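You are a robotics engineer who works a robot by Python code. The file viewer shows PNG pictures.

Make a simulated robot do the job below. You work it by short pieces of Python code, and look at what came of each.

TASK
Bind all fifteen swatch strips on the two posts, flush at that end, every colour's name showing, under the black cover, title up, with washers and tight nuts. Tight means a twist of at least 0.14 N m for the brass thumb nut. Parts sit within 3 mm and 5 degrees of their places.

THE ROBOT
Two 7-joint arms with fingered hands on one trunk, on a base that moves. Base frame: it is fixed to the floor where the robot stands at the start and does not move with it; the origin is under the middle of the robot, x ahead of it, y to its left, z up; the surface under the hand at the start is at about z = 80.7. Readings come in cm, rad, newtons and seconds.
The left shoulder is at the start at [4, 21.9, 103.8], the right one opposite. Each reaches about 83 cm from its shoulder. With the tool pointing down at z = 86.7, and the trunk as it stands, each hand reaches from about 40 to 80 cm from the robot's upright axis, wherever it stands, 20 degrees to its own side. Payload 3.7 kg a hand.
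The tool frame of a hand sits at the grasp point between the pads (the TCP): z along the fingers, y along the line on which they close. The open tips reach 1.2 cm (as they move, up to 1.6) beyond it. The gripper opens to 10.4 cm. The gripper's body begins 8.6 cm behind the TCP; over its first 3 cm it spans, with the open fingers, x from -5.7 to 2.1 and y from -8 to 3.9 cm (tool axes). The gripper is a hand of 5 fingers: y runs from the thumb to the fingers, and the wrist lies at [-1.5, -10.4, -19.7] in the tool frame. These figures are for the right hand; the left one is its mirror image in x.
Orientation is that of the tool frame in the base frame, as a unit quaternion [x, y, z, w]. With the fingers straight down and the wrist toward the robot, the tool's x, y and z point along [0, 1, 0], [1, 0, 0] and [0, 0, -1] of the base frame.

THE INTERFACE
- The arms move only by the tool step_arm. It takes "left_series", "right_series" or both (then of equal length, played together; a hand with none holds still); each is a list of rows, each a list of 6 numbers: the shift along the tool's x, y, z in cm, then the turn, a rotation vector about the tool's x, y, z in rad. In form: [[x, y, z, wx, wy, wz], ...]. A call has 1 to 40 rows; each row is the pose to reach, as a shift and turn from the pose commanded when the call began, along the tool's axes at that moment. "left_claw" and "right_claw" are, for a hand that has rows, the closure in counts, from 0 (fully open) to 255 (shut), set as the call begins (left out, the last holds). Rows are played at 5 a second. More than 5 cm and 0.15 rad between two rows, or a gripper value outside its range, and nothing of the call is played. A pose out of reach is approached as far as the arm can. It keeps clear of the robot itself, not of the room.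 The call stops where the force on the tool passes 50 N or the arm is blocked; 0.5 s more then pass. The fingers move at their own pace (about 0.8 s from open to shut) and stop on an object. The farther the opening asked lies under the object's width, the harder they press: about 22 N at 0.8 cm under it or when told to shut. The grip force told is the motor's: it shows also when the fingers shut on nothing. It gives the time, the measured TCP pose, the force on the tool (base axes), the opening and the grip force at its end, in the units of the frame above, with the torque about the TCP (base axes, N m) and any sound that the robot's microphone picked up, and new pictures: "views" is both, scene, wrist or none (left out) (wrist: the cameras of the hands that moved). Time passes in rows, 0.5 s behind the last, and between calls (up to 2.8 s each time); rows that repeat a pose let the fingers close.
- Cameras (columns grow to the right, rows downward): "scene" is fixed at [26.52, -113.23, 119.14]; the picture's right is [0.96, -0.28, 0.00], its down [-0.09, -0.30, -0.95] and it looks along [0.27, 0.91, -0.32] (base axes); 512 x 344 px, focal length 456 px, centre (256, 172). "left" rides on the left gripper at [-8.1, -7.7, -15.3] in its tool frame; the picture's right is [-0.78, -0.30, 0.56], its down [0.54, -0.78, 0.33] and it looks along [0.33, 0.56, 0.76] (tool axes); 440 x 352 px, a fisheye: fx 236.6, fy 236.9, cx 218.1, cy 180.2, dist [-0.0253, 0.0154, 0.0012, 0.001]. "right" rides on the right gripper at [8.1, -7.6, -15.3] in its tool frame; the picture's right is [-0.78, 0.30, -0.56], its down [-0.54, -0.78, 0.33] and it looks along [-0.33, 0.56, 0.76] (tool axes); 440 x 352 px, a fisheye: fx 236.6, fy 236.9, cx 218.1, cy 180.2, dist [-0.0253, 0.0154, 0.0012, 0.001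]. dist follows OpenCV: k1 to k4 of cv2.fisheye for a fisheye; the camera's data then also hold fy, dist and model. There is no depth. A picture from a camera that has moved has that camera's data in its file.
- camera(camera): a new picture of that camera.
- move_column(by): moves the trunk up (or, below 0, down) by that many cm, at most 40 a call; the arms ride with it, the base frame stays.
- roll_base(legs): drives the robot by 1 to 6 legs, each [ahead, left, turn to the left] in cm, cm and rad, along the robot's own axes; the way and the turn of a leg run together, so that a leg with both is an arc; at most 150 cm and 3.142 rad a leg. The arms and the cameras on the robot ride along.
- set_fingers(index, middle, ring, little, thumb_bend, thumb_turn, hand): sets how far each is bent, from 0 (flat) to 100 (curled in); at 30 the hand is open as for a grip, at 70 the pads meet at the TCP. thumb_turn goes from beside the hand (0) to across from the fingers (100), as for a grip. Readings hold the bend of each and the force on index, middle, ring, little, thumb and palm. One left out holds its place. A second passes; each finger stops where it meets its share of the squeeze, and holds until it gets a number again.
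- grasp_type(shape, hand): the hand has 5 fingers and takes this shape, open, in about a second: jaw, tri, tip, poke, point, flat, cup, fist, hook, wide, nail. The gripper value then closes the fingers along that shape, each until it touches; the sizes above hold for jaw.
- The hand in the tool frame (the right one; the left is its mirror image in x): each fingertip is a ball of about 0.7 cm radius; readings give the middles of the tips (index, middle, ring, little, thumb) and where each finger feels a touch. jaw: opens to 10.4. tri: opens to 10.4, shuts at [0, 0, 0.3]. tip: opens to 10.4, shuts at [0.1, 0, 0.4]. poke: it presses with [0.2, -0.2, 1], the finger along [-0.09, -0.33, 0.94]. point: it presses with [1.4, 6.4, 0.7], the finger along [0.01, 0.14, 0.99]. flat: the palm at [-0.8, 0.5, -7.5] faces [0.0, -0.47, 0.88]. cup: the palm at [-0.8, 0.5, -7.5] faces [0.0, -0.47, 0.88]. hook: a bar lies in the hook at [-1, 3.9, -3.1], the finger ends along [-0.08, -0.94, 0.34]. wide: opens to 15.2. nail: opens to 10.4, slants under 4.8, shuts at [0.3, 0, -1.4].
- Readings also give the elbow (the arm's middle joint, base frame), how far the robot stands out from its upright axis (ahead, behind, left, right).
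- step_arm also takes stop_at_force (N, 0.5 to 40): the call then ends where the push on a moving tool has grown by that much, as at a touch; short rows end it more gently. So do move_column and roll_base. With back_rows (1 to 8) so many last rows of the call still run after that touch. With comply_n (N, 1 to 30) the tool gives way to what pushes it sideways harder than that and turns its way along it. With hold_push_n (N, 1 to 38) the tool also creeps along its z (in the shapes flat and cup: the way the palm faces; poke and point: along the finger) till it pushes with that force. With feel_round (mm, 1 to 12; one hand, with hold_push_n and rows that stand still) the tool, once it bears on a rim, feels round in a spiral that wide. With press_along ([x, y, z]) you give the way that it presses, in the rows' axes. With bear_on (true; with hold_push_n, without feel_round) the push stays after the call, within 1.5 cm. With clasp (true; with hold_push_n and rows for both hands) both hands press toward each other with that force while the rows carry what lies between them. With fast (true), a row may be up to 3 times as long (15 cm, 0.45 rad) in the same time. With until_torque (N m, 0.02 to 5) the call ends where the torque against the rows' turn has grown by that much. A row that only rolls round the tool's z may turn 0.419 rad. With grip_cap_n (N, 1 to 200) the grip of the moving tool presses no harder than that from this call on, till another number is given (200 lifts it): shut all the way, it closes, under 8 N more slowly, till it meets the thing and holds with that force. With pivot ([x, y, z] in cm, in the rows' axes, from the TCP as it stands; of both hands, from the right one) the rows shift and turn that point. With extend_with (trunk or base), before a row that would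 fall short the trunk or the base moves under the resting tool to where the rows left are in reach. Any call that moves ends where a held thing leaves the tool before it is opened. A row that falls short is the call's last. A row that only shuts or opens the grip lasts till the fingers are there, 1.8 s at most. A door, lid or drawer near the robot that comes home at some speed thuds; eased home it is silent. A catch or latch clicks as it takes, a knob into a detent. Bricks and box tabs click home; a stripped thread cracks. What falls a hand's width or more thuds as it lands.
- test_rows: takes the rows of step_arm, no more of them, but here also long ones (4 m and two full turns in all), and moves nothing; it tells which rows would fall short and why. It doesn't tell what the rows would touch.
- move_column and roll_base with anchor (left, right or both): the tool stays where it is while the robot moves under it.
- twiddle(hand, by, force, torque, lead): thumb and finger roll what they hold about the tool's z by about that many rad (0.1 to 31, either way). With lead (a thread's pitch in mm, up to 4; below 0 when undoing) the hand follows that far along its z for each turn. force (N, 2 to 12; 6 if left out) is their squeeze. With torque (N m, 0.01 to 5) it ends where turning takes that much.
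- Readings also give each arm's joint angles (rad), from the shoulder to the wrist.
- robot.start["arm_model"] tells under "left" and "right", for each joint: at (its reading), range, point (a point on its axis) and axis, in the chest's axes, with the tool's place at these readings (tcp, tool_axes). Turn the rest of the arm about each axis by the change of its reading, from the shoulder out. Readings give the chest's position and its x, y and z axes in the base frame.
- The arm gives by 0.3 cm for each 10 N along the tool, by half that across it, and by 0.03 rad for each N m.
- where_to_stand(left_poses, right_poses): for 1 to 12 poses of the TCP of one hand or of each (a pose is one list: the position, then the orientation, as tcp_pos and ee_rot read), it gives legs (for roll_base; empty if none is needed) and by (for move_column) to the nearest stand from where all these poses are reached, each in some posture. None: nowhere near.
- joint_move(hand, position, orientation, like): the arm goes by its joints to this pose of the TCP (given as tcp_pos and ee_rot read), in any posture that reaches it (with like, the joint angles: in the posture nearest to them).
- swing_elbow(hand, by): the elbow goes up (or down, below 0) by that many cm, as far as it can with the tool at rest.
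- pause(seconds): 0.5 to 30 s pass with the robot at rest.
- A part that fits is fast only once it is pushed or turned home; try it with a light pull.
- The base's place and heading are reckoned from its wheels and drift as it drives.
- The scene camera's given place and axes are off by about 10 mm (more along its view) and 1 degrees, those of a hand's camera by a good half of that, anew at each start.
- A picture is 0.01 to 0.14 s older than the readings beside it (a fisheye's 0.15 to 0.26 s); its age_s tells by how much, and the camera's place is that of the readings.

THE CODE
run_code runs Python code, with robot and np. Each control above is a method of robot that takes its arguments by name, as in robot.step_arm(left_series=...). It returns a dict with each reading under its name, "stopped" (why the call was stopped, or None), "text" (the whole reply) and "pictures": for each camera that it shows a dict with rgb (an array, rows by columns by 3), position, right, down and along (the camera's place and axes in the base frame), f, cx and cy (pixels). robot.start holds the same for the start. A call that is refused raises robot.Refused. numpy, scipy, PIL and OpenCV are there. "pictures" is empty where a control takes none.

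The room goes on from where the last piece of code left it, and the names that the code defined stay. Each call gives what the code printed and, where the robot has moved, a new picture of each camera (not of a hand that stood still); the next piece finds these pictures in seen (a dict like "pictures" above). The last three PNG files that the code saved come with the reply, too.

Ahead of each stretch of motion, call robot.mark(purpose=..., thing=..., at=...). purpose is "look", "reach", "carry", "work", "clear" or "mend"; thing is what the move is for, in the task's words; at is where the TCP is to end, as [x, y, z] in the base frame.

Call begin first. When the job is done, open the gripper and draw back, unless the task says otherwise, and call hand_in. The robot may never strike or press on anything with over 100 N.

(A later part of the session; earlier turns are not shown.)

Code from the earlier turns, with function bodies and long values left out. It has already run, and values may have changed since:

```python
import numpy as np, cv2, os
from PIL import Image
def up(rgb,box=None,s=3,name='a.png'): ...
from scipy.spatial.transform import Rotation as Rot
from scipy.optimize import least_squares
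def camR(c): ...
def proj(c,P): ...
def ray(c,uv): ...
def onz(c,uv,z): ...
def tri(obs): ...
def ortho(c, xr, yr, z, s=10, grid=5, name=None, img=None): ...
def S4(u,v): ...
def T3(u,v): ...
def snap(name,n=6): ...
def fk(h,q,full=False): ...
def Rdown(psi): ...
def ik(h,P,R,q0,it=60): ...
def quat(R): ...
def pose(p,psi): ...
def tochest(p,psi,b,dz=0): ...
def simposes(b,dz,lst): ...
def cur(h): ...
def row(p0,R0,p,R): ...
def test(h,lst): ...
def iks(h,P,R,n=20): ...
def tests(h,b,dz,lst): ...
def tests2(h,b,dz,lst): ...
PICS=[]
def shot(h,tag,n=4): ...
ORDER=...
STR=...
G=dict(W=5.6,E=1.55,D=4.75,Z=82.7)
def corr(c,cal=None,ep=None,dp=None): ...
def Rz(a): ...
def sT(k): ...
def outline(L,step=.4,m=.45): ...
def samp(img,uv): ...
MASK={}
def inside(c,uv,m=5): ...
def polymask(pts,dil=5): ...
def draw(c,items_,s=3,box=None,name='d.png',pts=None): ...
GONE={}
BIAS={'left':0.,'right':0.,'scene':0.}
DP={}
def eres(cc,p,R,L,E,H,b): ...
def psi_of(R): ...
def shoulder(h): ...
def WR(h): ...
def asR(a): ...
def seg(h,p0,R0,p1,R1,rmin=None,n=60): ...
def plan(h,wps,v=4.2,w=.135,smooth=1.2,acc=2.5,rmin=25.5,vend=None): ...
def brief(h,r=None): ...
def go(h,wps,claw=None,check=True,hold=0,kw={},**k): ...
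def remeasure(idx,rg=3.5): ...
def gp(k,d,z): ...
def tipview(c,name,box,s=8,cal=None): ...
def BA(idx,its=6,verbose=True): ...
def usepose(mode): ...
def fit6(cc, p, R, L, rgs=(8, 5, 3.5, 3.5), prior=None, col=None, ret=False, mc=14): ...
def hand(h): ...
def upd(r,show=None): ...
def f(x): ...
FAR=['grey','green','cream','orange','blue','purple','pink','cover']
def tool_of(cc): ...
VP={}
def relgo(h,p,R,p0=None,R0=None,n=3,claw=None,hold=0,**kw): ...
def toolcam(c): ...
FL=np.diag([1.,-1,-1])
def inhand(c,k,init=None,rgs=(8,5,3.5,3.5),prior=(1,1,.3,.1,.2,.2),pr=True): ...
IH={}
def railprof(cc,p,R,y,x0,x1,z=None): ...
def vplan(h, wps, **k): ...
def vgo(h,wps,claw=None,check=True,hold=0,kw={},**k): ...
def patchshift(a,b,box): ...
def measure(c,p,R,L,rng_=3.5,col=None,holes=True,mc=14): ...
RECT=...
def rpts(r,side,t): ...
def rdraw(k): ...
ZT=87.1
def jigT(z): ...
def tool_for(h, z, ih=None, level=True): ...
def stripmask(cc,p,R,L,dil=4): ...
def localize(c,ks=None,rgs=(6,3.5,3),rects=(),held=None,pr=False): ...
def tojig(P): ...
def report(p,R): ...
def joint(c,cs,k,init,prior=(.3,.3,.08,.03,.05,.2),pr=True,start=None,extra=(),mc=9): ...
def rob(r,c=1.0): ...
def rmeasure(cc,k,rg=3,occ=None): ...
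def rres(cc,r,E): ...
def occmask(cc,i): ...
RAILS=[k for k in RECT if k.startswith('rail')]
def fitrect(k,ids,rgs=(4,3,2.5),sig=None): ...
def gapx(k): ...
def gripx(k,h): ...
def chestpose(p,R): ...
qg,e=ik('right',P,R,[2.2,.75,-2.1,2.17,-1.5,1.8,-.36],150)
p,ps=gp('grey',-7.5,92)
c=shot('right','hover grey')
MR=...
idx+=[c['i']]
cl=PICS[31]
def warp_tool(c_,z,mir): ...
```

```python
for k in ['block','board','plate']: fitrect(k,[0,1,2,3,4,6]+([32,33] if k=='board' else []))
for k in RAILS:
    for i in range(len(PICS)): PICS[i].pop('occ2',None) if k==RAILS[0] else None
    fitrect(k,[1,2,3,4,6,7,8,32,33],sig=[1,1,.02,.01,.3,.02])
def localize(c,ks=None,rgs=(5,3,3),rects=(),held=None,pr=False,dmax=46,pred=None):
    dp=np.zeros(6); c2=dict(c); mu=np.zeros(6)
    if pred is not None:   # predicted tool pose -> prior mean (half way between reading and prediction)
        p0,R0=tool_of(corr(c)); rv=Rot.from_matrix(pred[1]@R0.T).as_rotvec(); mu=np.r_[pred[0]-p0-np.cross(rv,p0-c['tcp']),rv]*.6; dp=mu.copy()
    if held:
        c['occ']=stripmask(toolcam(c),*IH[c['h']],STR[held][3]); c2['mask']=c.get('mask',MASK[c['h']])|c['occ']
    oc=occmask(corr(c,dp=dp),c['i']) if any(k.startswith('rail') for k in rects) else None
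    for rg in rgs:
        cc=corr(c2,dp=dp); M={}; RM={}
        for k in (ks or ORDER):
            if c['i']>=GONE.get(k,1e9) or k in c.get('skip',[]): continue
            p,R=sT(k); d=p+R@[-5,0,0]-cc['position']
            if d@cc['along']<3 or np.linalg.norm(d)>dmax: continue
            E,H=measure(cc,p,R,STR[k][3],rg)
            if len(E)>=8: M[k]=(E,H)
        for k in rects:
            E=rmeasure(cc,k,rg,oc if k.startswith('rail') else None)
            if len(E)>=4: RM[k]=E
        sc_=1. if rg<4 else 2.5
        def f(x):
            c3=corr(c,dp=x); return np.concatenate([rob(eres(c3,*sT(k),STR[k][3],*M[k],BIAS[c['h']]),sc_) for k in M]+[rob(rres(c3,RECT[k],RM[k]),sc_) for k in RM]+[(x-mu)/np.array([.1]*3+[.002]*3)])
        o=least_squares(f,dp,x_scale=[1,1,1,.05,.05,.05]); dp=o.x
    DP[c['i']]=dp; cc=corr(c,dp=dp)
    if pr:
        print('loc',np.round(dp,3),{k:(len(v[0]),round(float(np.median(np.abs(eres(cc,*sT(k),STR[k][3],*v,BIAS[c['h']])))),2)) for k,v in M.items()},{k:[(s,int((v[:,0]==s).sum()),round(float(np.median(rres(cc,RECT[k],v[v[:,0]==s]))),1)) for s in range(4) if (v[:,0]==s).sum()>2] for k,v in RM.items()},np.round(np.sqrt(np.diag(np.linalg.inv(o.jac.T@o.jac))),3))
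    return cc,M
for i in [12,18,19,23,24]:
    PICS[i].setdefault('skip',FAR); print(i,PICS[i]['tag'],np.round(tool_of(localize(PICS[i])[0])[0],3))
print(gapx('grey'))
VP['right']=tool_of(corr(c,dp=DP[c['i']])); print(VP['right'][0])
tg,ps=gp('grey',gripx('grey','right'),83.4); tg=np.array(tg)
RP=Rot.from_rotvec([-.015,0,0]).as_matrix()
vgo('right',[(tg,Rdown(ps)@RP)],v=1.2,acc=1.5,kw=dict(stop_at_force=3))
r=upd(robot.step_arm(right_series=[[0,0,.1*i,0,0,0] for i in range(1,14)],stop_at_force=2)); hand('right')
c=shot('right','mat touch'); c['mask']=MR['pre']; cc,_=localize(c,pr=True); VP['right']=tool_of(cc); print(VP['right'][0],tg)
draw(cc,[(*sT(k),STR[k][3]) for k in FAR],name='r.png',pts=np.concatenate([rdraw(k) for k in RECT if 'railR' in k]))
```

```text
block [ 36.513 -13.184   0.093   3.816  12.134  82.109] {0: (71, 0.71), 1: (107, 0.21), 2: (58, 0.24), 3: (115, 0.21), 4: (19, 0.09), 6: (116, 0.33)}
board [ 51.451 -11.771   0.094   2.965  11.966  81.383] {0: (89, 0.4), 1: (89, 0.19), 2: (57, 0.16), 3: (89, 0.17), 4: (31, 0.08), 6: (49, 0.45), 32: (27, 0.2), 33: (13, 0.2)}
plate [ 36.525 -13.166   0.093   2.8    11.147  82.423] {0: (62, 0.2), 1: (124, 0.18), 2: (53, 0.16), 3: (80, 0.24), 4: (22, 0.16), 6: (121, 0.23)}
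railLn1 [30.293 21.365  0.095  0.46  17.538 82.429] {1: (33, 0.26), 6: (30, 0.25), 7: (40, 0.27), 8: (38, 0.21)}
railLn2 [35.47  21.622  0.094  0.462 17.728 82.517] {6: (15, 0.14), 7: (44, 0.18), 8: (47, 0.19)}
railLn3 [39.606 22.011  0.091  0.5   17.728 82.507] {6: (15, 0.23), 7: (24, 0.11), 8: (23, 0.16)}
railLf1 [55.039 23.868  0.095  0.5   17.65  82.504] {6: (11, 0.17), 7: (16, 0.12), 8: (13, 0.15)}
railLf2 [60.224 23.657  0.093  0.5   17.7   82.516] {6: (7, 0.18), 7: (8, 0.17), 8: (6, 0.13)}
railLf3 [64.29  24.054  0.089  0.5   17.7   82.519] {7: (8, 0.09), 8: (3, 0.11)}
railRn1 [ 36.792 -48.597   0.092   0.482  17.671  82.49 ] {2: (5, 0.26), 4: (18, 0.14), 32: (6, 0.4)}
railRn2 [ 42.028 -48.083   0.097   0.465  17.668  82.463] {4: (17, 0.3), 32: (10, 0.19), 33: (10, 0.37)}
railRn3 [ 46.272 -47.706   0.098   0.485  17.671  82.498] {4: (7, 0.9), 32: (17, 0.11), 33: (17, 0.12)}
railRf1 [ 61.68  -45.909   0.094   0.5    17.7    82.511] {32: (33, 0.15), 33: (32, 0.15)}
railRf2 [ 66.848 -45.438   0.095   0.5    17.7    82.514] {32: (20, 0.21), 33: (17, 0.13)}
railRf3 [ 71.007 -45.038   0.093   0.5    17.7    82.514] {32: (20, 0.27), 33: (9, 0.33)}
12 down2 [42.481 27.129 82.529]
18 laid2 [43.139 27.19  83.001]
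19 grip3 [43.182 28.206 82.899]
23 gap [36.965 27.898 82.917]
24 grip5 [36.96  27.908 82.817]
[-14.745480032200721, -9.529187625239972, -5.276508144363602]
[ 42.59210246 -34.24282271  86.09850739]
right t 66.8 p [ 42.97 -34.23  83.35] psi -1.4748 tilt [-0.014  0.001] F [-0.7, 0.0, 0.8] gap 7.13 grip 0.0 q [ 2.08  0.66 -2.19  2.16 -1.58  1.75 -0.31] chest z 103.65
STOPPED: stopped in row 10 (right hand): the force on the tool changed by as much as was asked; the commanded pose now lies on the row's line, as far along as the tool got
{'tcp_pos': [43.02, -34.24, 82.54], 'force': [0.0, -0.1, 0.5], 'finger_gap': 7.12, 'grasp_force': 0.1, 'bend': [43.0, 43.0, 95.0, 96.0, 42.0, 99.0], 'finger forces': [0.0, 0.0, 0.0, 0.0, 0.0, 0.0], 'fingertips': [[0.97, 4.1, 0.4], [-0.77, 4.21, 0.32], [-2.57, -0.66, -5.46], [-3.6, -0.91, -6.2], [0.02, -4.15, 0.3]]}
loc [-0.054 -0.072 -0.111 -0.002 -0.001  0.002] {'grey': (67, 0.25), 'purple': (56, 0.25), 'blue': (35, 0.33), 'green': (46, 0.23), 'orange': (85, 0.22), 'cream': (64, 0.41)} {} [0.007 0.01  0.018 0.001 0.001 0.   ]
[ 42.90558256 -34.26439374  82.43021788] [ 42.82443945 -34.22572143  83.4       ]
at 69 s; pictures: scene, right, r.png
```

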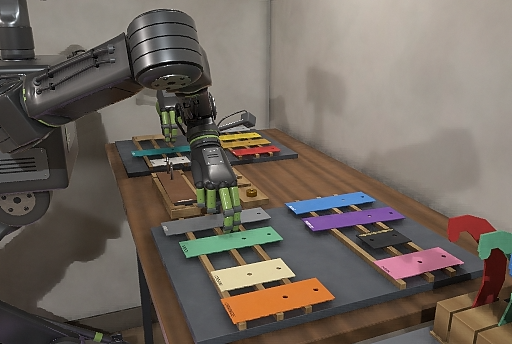

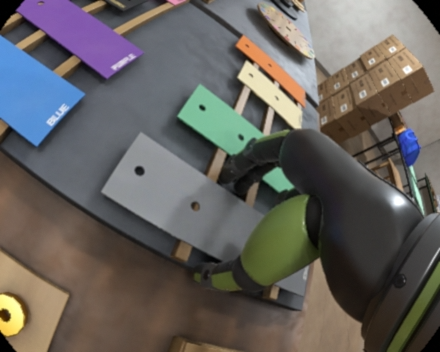

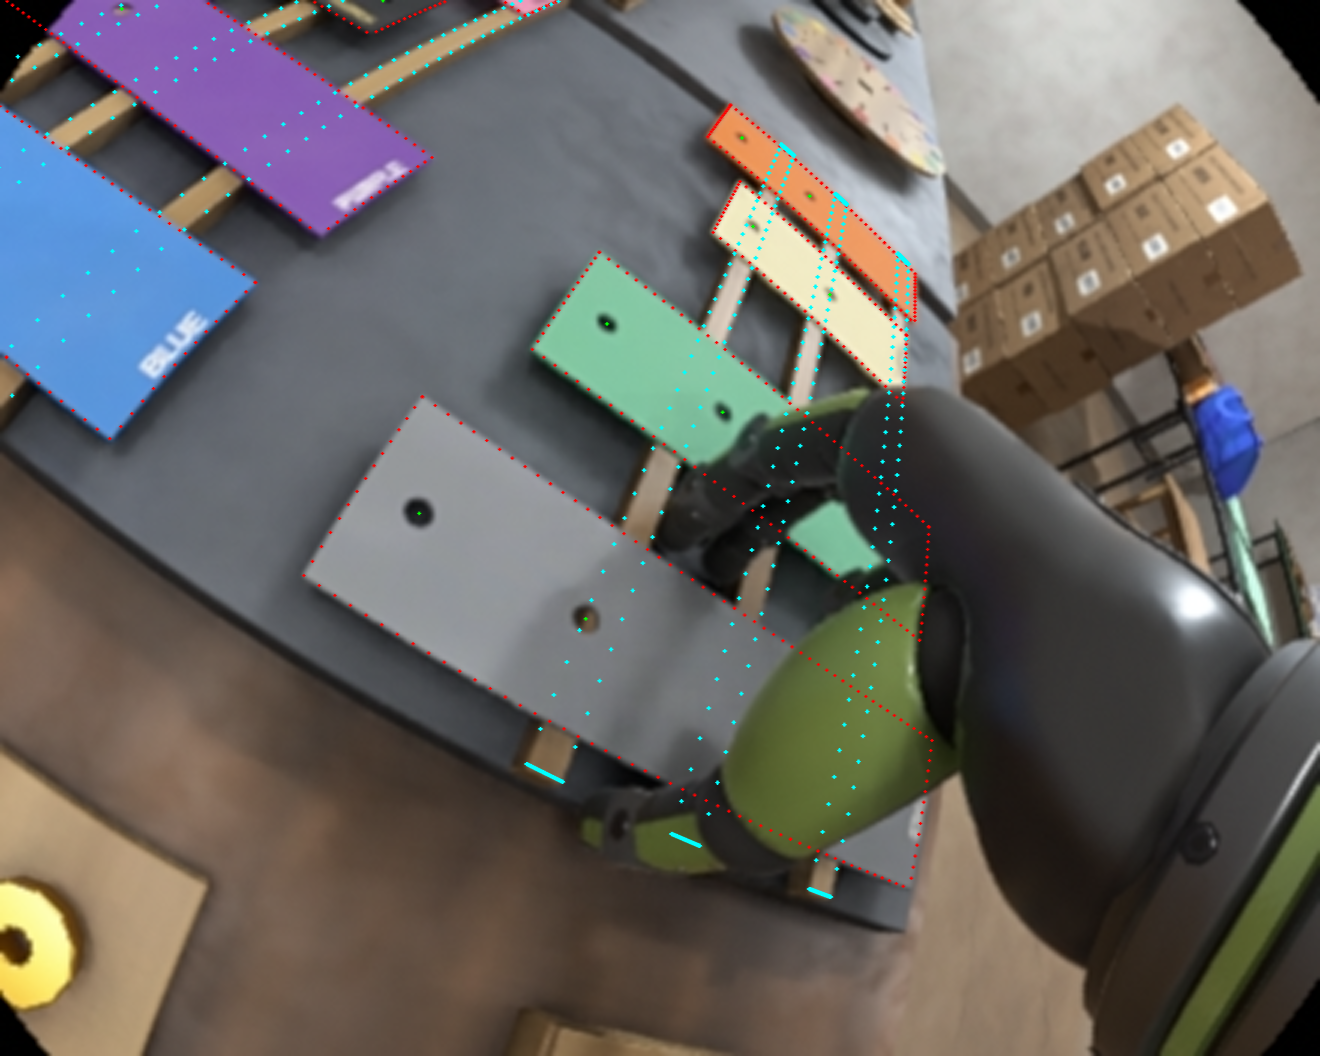

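```python
def settle(h,tag,mask,t=.5,**k):
    upd(robot.pause(seconds=t)); c=shot(h,tag); c['mask']=mask; cc,_=localize(c,**k); VP[h]=tool_of(cc)
    p,R=VP[h]; print('vision',np.round(p,3),'psi %.4f'%psi_of(R),'tilt(tool)',np.round(Rot.from_matrix(Rdown(psi_of(R)).T@R).as_rotvec()[:2],4)); return c,cc
c,cc=settle('right','mat touch2',MR['pre'],pr=True)
ZPICK={'left':82.75,'right':82.73}
tg[2]=ZPICK['right']
relgo('right',tg,Rdown(ps)@RP,n=2)
r=upd(robot.step_arm(right_series=[[0]*6]*6,right_claw=133,grip_cap_n=4)); hand('right')
GONE['grey']=len(PICS)
MR['grip']=polymask([(1320,640),(1270,650),(1080,480),(930,385),(870,388),(750,425),(680,490),(640,550),(645,580),(700,612),(730,600),(820,520),(825,610),(760,685),(722,755),(600,760),(582,785),(595,830),(690,850),(780,868),(945,775),(1000,910),(1085,965),(1090,1056),(1320,1056)],3)
c=shot('right','grip grey'); c['mask']=MR['grip']; cc,_=localize(c); VP['right']=pt,Rt=tool_of(cc); print(pt)
p,R=sT('grey'); IH0=(Rt.T@(p-pt),Rt.T@R); print(IH0[0],Rot.from_matrix(FL@IH0[1]).as_rotvec()); IH['right']=inhand(c,'grey',init=IH0)
draw(toolcam(c),[(*IH['right'],STR['grey'][3])],name='r.png')
```

```text
loc [-0.061 -0.072 -0.128 -0.002 -0.001  0.001] {'grey': (67, 0.22), 'purple': (55, 0.23), 'blue': (35, 0.29), 'green': (43, 0.24), 'orange': (89, 0.24), 'cream': (66, 0.3)} {} [0.007 0.011 0.019 0.001 0.001 0.   ]
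vision [ 42.913 -34.26   82.393] psi -1.4754 tilt(tool) [-0.0122 -0.005 ]
{'tcp_pos': [43.0, -34.18, 82.99], 'force': [-0.1, -0.8, -0.2], 'finger_gap': 5.24, 'grasp_force': 4.2, 'bend': [51.0, 50.0, 100.0, 100.0, 50.0, 100.0], 'finger forces': [2.5, 1.1, 0.0, 0.1, 3.7, 0.1], 'fingertips': [[0.87, 3.25, 0.38], [-0.96, 3.3, 0.37], [-2.52, -0.55, -6.2], [-3.59, -0.7, -6.78], [0.0, -3.5, 0.34]], 'touch': [[0.94, 2.62, 0.43], [-0.88, 2.66, 0.37], None, None, [0.03, -2.89, 0.28]]}
[ 42.8679315  -34.15259272  82.79593367]
[7.35203947 0.06920114 0.19209669] [ 0.0152724   0.00286995 -0.00045029]
in hand [ 7.33  -0.35   0.019] roll,pitch,yaw [ 0.017  -0.0032  0.0337] {'n': [27, 22, 12, 3], 'holes': 2, 'med': 0.22, 'sd': array([0.009, 0.029, 0.067, 0.009, 0.005, 0.002])}
at 72 s; pictures: scene, right, r.png
```

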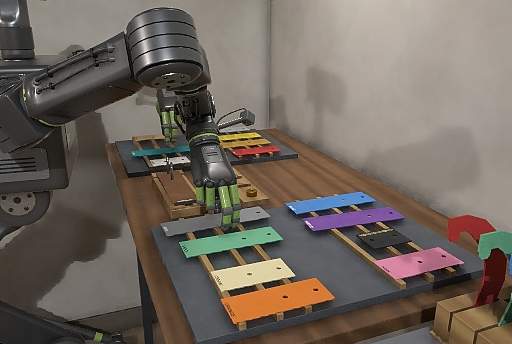

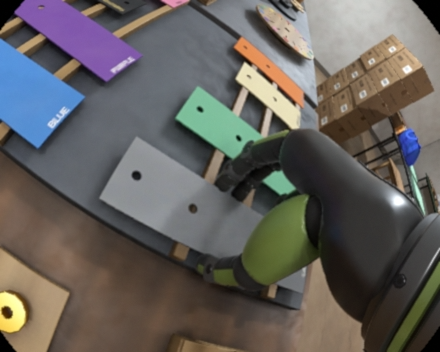

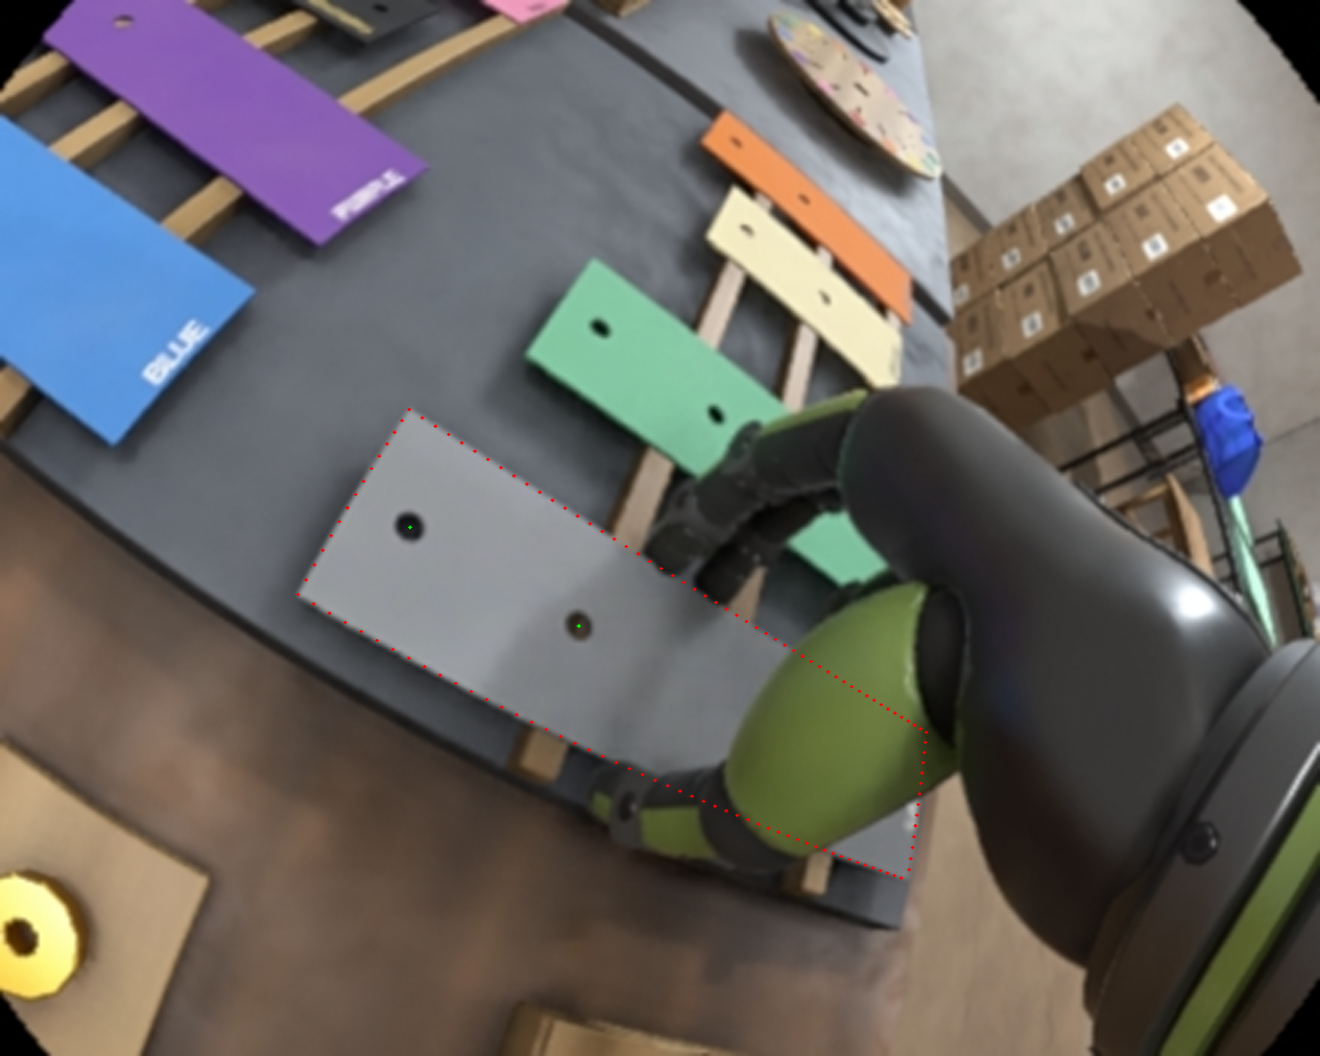

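```python
JY=.093; POST=np.array([35.635,-3.62]); ZP=82.42
IH0=IH['right']; c_grip=c
pt,Rt=tool_for('right',88.1); print(pt,psi_of(Rt))
p0,R0=VP['right']
robot.mark(purpose='carry',thing='grey swatch strip',at=[float(x) for x in pt])
vgo('right',[((p0[0],p0[1],90),R0),((39,-19.5,89.6),Rdown(-.25)@RP)],v=3.2,w=.11,acc=3.5,hold=1); hand('right')
upd(robot.pause(seconds=.5))
c=shot('right','way'); c['mask']=MR['grip']; IH['right']=inhand(c,'grey',init=IH0)
cc,_=localize(c,rects=('block','board'),held='grey',pr=True,pred=VP['right']); VP['right']=tool_of(cc); print(VP['right'][0])
P2=np.array([*POST,0])-Rz(JY+np.pi/2)[:,0]*G['D']
postpts=[[*POST,z] for z in (ZP+.1,ZT)]+[[*P2[:2],z] for z in (ZP+.1,ZT)]
draw(cc,[(*jigT(ZP+.1),STR['brown'][3])],name='r.png',pts=list(np.concatenate([rdraw(k) for k in ['block','board']]))+postpts)
```

```text
[ 36.41820746 -10.91647612  88.14637565] 0.05933519256891532
right t 76.6 p [ 39.01 -19.44  89.75] psi -0.2495 tilt [ 0.003 -0.018] F [-0.2, 0.1, 0.2] gap 5.24 grip 3.4 q [ 2.2   0.55 -1.88  2.49 -1.78  1.52 -0.98] chest z 103.57
{'tcp_pos': [39.01, -19.44, 89.75], 'force': [-0.2, 0.1, 0.2], 'finger_gap': 5.24, 'grasp_force': 3.4, 'bend': [50.0, 50.0, 100.0, 100.0, 50.0, 99.0], 'finger forces': [2.6, 1.0, 0.0, 0.0, 3.5, 0.0], 'fingertips': [[0.87, 3.25, 0.38], [-0.96, 3.3, 0.37], [-2.52, -0.55, -6.2], [-3.59, -0.7, -6.78], [0.08, -3.52, 0.31]], 'touch': [[0.81, 2.7, 0.34], [-0.91, 2.68, 0.38], None, None, [0.12, -2.91, 0.34]]}
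in hand [ 7.375 -0.154 -0.221] roll,pitch,yaw [ 0.0175 -0.0369  0.0067] {'n': [23, 21, 12, 3], 'holes': 2, 'med': 0.22, 'sd': array([0.009, 0.033, 0.07 , 0.009, 0.005, 0.003])}
loc [ 0.068  0.183 -0.135  0.007 -0.003 -0.001] {'green': (19, 0.33), 'red': (29, 0.99)} {'block': [(0, 17, 0.5), (1, 44, -0.2)], 'board': [(0, 57, -0.0), (1, 39, 0.6), (2, 16, -0.2), (3, 16, 0.3)]} [0.014 0.025 0.018 0.001 0.001 0.001]
[ 38.93206414 -19.35297854  89.63848918]
at 77 s; pictures: scene, right, r.png
```

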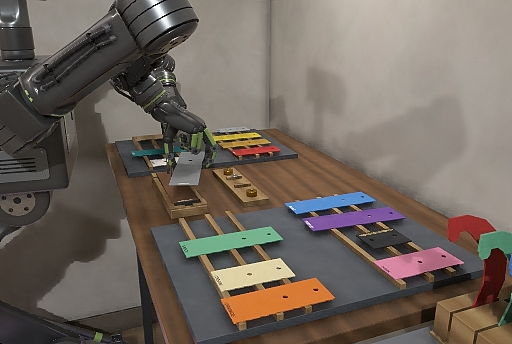

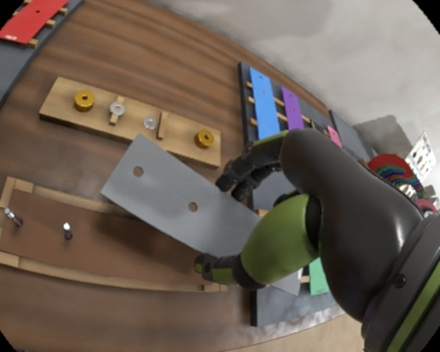

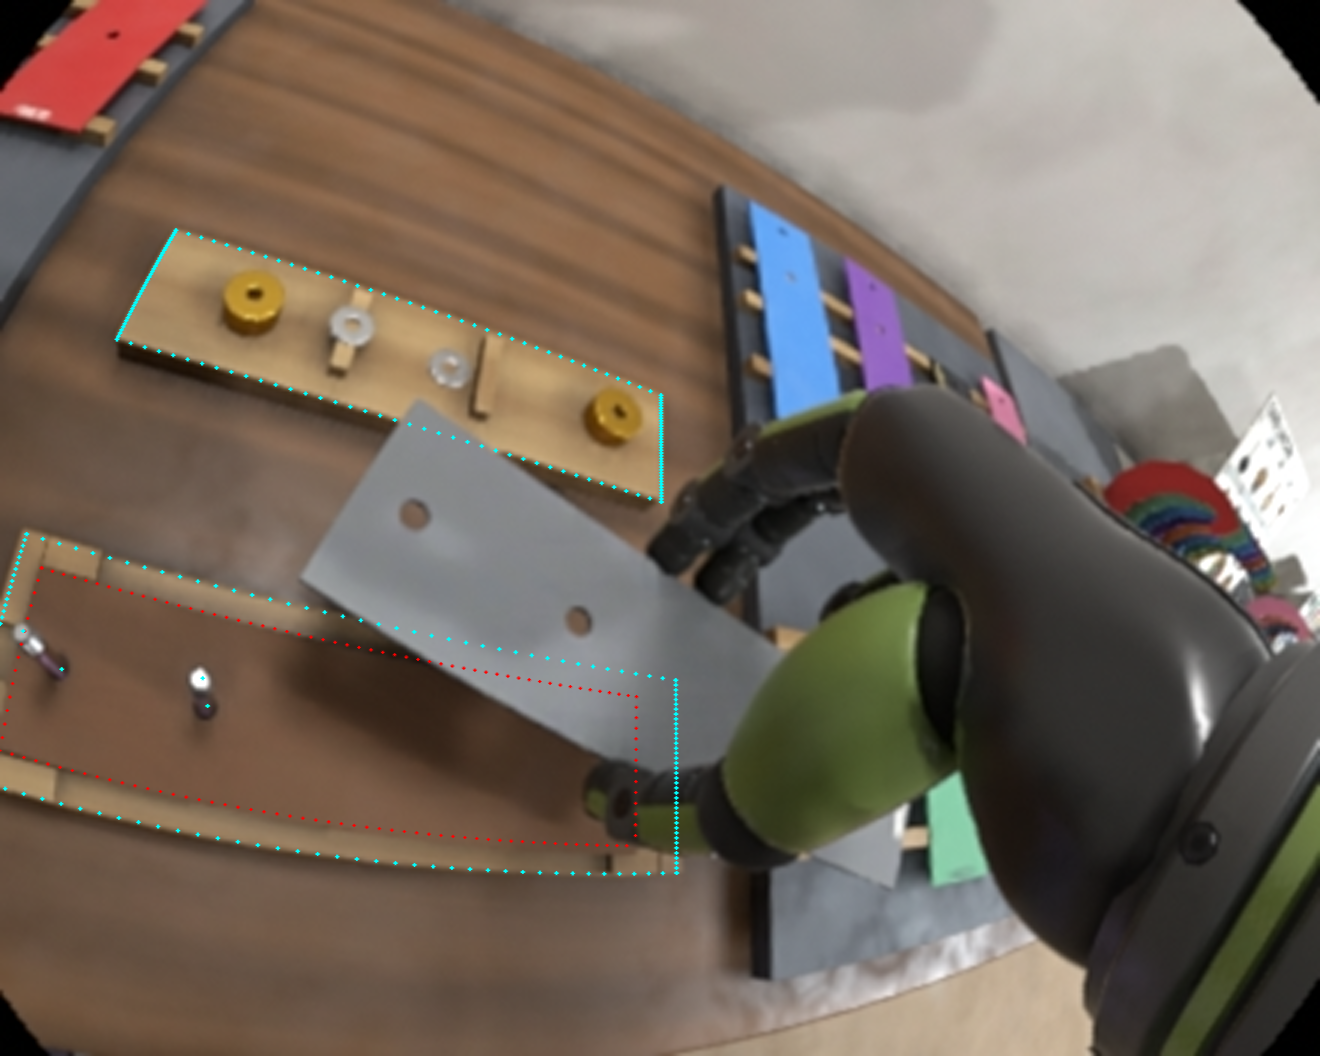

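```python
im=dict(cc); draw(im,[],s=14,box=(0,195,85,250),name='a.png',pts=postpts)
pt,Rt=tool_for('right',88.0); print(pt,psi_of(Rt))
vgo('right',[(pt+[0,-1,1.0],Rt),(pt,Rt)],v=2.2,w=.09,acc=2.5,smooth=.5,hold=2); hand('right')
c=shot('right','overposts'); c['mask']=MR['grip']; IH['right']=inhand(c,'grey')
cc,_=localize(c,rects=('block','board'),held='grey',pr=True,pred=VP['right']); VP['right']=pt,Rt=tool_of(cc); print(VP['right'][0])
report(pt+Rt@IH['right'][0],Rt@IH['right'][1])
draw(cc,[(*jigT(ZP+.1),STR['brown'][3])],name='r.png',pts=list(np.concatenate([rdraw(k) for k in ['block','board']]))+postpts)
cs=snap('scene'); cs['h']='scene'; draw(corr(cs),[(pt+Rt@IH['right'][0],Rt@IH['right'][1],STR['grey'][3])],s=14,box=(145,135,215,210),name='s.png',pts=postpts)
```

```text
[ 36.4261107  -10.95736788  88.05350229] 0.08664217993716261
right t 79.1 p [ 36.61 -11.06  88.2 ] psi 0.0910 tilt [-0.039 -0.022] F [0.2, -0.2, -0.8] gap 5.25 grip 3.5 q [ 2.14  0.28 -1.82  2.44 -1.86  1.44 -1.05] chest z 103.74
{'tcp_pos': [36.61, -11.06, 88.2], 'force': [0.2, -0.2, -0.8], 'finger_gap': 5.25, 'grasp_force': 3.5, 'bend': [51.0, 50.0, 100.0, 100.0, 51.0, 100.0], 'finger forces': [2.4, 1.2, 0.1, 0.1, 3.5, 0.0], 'fingertips': [[0.87, 3.25, 0.38], [-0.96, 3.3, 0.37], [-2.52, -0.55, -6.2], [-3.59, -0.7, -6.78], [0.07, -3.51, 0.31]], 'touch': [[0.83, 2.69, 0.36], [-0.87, 2.73, 0.39], None, None, [0.03, -2.92, 0.31]]}
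in hand [ 7.301 -0.282 -0.185] roll,pitch,yaw [ 0.0127 -0.0392  0.0235] {'n': [27, 22, 10, 3], 'holes': 2, 'med': 0.19, 'sd': array([0.012, 0.031, 0.069, 0.008, 0.005, 0.002])}
loc [-0.284  0.103 -0.075  0.002 -0.    -0.002] {'teal': (27, 0.53), 'red': (63, 0.28), 'white': (57, 0.25)} {'block': [(2, 14, 0.3), (3, 6, 0.2)], 'board': [(0, 33, 0.1), (1, 30, 0.2), (2, 16, -0.0)]} [0.02  0.012 0.02  0.001 0.001 0.001]
[ 36.3466091  -11.00893566  87.99905973]
outer hole (along,across,z) [-0.119  0.221 87.893] inner [-0.118  0.134 87.894] roll,pitch,yaw [-0.0054  0.0001  0.0182]
at 79 s; pictures: scene, right, a.png, r.png, s.png
```

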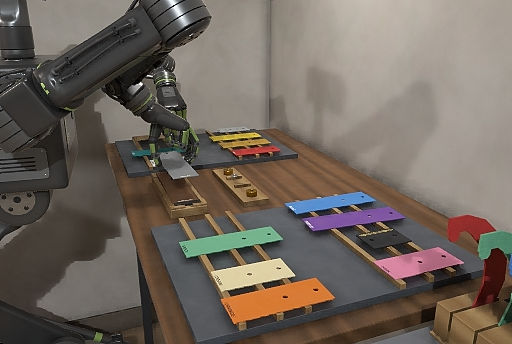

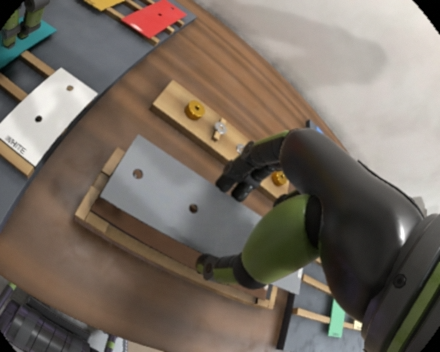

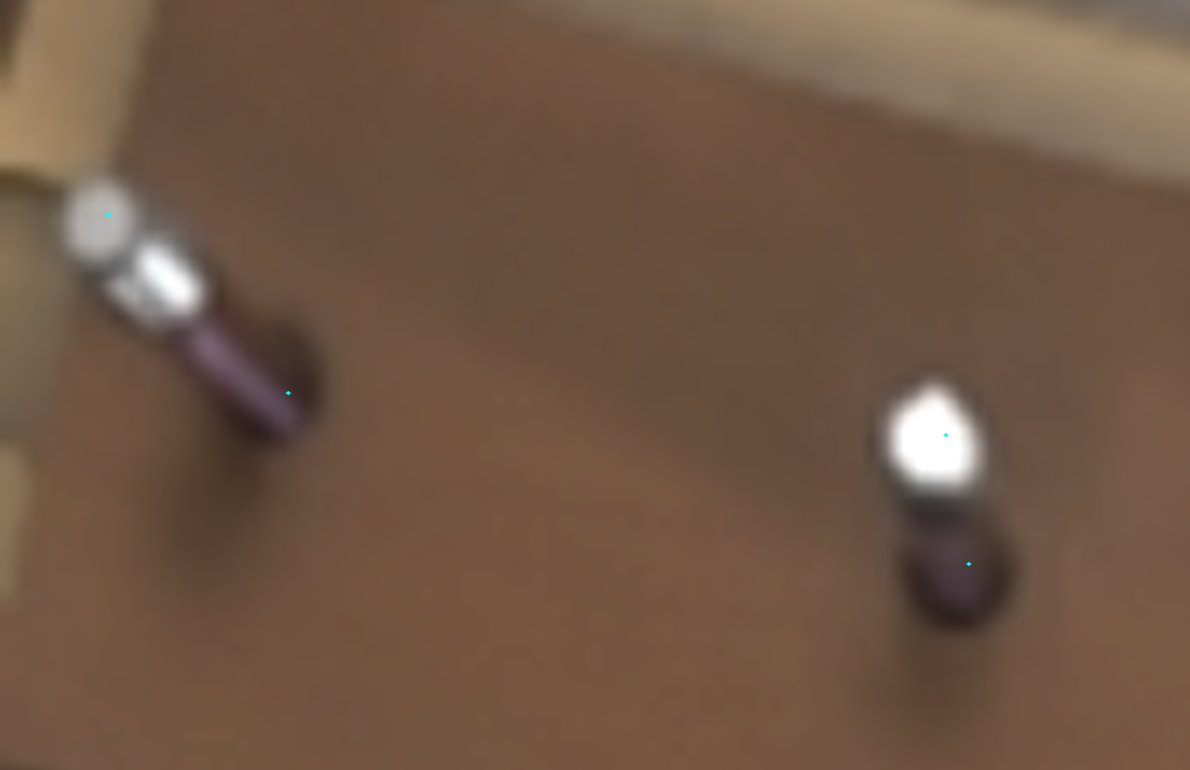

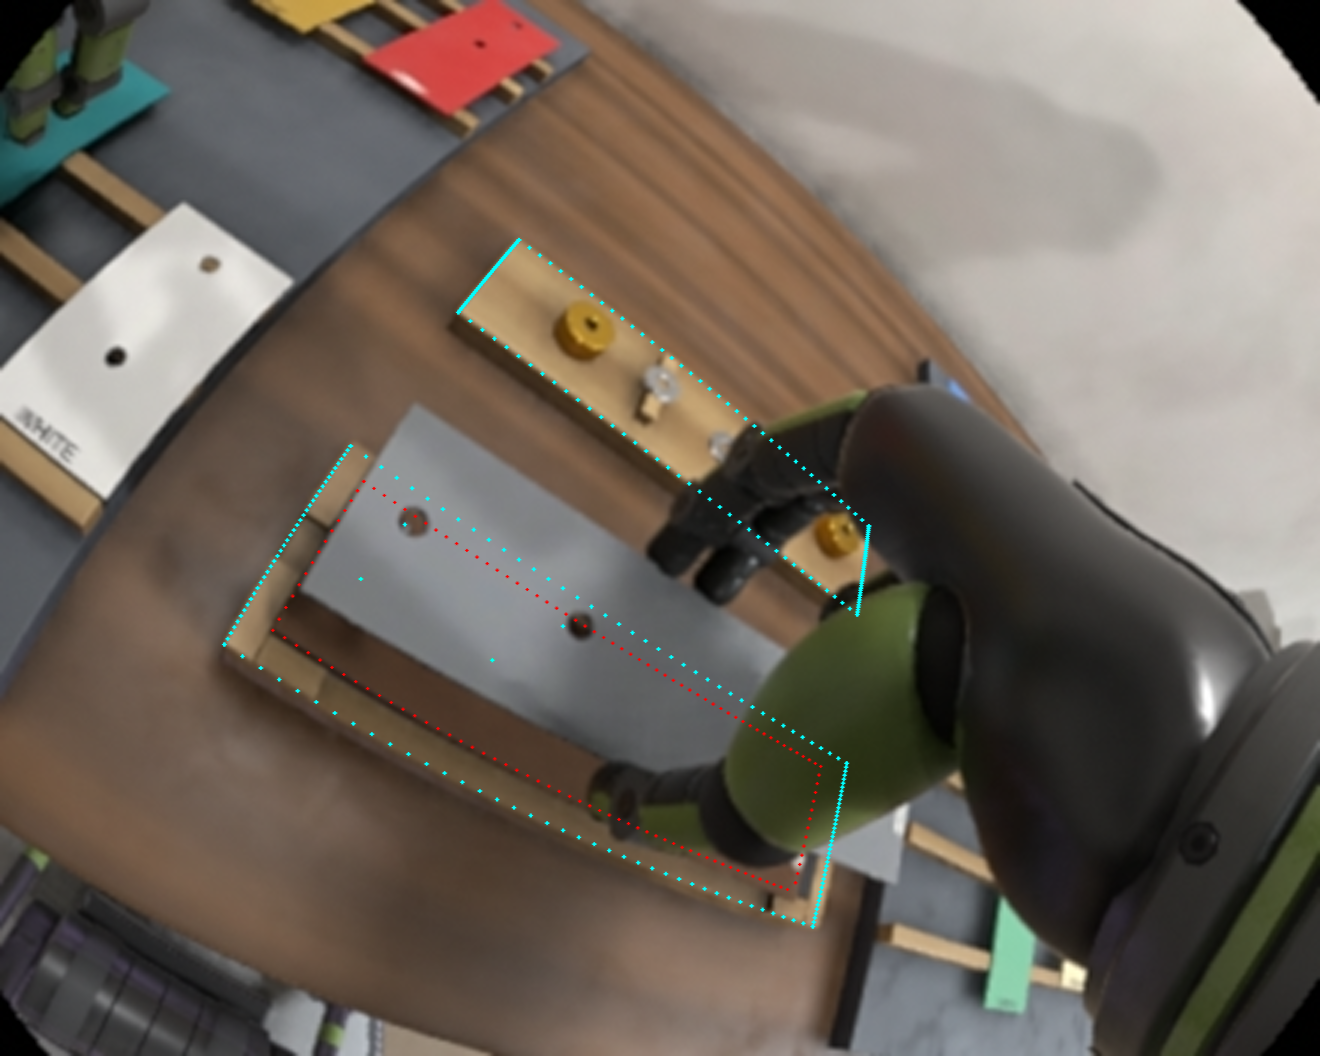

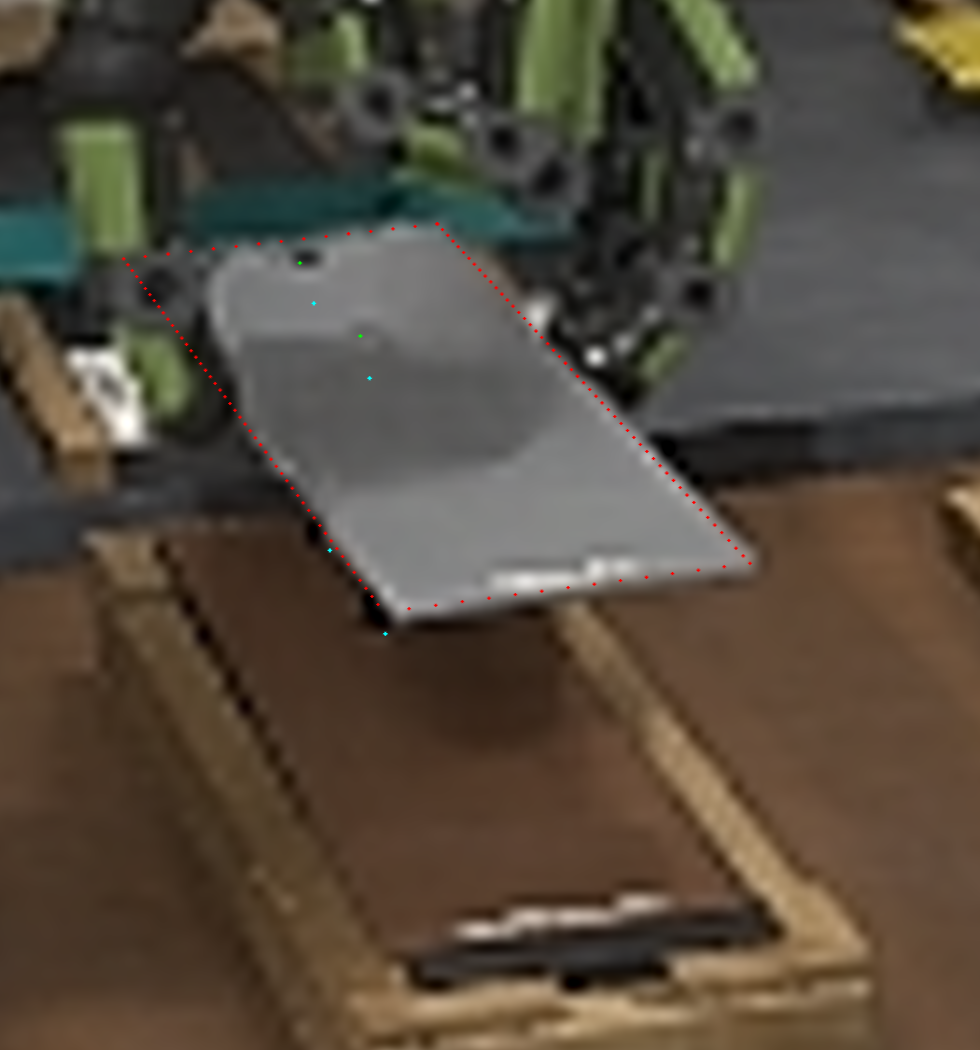

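```python
POST=np.array([35.625,-3.58]); P2=np.array([*POST,0])-Rz(JY+np.pi/2)[:,0]*G['D']
postpts=[[*POST,z] for z in (ZP+.1,ZT)]+[[*P2[:2],z] for z in (ZP+.1,ZT)]
tp,tR=tool_for('right',86.4); print(tp-pt)
vgo('right',[((tp[0],tp[1],pt[2]-.25),tR),(tp,tR)],v=.45,w=.02,smooth=.08,acc=1.5,hold=2,check=False); hand('right')
c=shot('right','ontips'); c['mask']=MR['grip']; IH['right']=inhand(c,'grey')
cc,_=localize(c,rects=('block','board'),held='grey',pr=True,pred=VP['right']); VP['right']=pt,Rt=tool_of(cc); print(VP['right'][0])
report(pt+Rt@IH['right'][0],Rt@IH['right'][1])
draw(cc,[(pt+Rt@IH['right'][0],Rt@IH['right'][1],STR['grey'][3])],s=10,box=(95,130,235,240),name='r.png',pts=postpts)
```

```text
[ 0.06732813  0.16322043 -1.49509218]
right t 80.8 p [ 36.69 -10.96  86.67] psi 0.0752 tilt [-0.036 -0.013] F [0.7, 0.2, 0.2] gap 5.25 grip 3.7 q [ 2.1   0.26 -1.86  2.43 -1.9   1.45 -1.01] chest z 103.74
{'tcp_pos': [36.69, -10.96, 86.67], 'force': [0.7, 0.2, 0.2], 'finger_gap': 5.25, 'grasp_force': 3.7, 'bend': [51.0, 50.0, 100.0, 100.0, 51.0, 100.0], 'finger forces': [2.4, 1.1, 0.1, 0.1, 3.6, 0.1], 'fingertips': [[0.87, 3.25, 0.38], [-0.96, 3.3, 0.37], [-2.52, -0.55, -6.2], [-3.59, -0.7, -6.78], [0.07, -3.51, 0.31]], 'touch': [[0.77, 2.67, 0.36], [-0.95, 2.74, 0.58], None, None, [-0.02, -2.77, 0.4]]}
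in hand [ 7.292 -0.256 -0.303] roll,pitch,yaw [ 0.0043 -0.065   0.0237] {'n': [26, 22, 12, 3], 'holes': 2, 'med': 0.37, 'sd': array([0.012, 0.053, 0.121, 0.014, 0.007, 0.003])}
loc [-0.168  0.132 -0.124  0.002 -0.003 -0.003] {'teal': (23, 0.59), 'red': (42, 0.27), 'white': (55, 0.18)} {'block': [(2, 14, 0.1), (3, 3, 0.4)], 'board': [(0, 35, -0.0), (1, 27, 0.1), (2, 16, -0.0)]} [0.023 0.011 0.022 0.001 0.001 0.001]
[ 36.42761717 -10.88341436  86.42883072]
outer hole (along,across,z) [-0.045 -0.014 86.461] inner [-0.043 -0.031 86.327] roll,pitch,yaw [-0.006  -0.0281  0.0034]
at 81 s; pictures: scene, right, r.png
```

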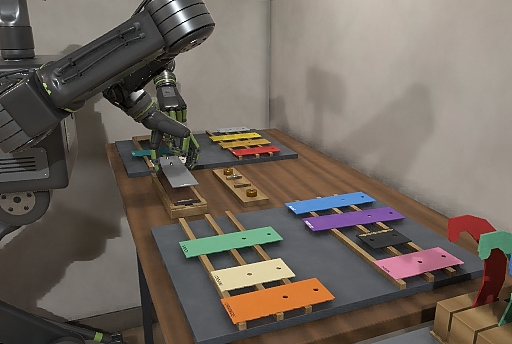

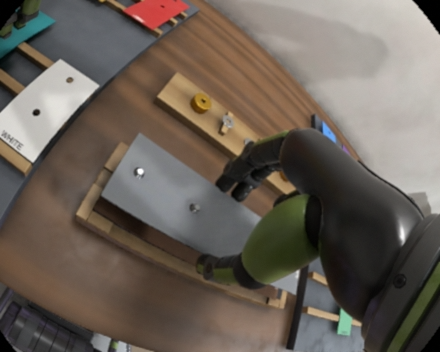

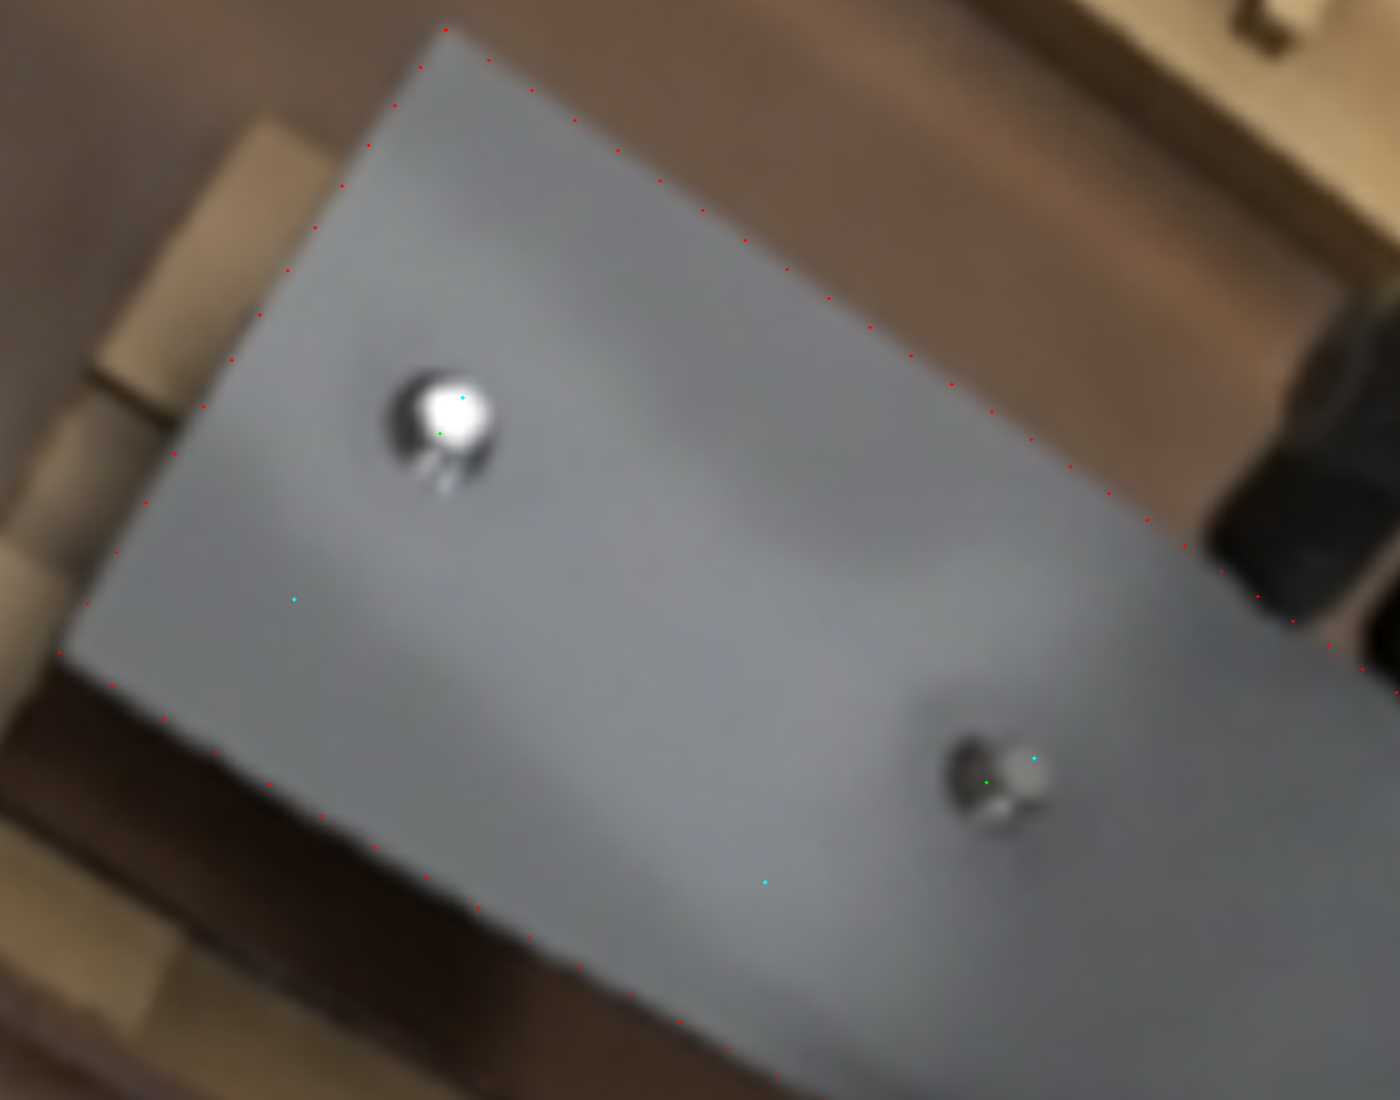

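```python
ZT=86.9; POST=np.array([35.585,-3.58]); P2=np.array([*POST,0])-Rz(JY+np.pi/2)[:,0]*G['D']
postpts=[[*POST,z] for z in (ZP+.1,ZT)]+[[*P2[:2],z] for z in (ZP+.1,ZT)]
tp,tR=tool_for('right',83.25); print(tp-pt)
vgo('right',[((tp[0],tp[1],pt[2]-.3),tR),(tp,tR)],v=.6,w=.02,smooth=.08,acc=1.5,hold=1,check=False,kw=dict(stop_at_force=2.5)); hand('right')
c=shot('right','downposts'); c['mask']=MR['grip']; ih=inhand(c,'grey')
cs=snap('scene'); cs['h']='scene'; up(cs['rgb'],(145,140,215,215),14,'s.png')
up(c['rgb'],(60,100,330,320),5,'r.png')
```

```text
[-0.0824652   0.04260904 -3.0065643 ]
right t 82.8 p [ 36.5  -10.9   83.86] psi 0.0681 tilt [-0.069 -0.009] F [-0.4, -0.4, 0.4] gap 5.25 grip 4.3 q [ 2.04  0.19 -1.92  2.42 -1.97  1.47 -0.95] chest z 103.74
{'tcp_pos': [36.5, -10.9, 83.86], 'force': [-0.4, -0.4, 0.4], 'finger_gap': 5.25, 'grasp_force': 4.3, 'bend': [51.0, 50.0, 100.0, 100.0, 51.0, 100.0], 'finger forces': [2.4, 1.2, 0.0, 0.0, 3.7, 0.0], 'fingertips': [[0.87, 3.25, 0.38], [-0.96, 3.3, 0.37], [-2.52, -0.55, -6.2], [-3.59, -0.7, -6.78], [0.07, -3.51, 0.31]], 'touch': [[0.82, 2.68, 0.38], [-0.9, 2.7, 0.58], None, None, [0.0, -2.85, 0.36]]}
in hand [ 7.217 -0.25  -0.561] roll,pitch,yaw [ 0.0118 -0.0779  0.014 ] {'n': [26, 20, 9, 0], 'holes': 1, 'med': 0.27, 'sd': array([0.013, 0.036, 0.084, 0.01 , 0.011, 0.004])}
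at 83 s; pictures: scene, right, s.png, r.png
```

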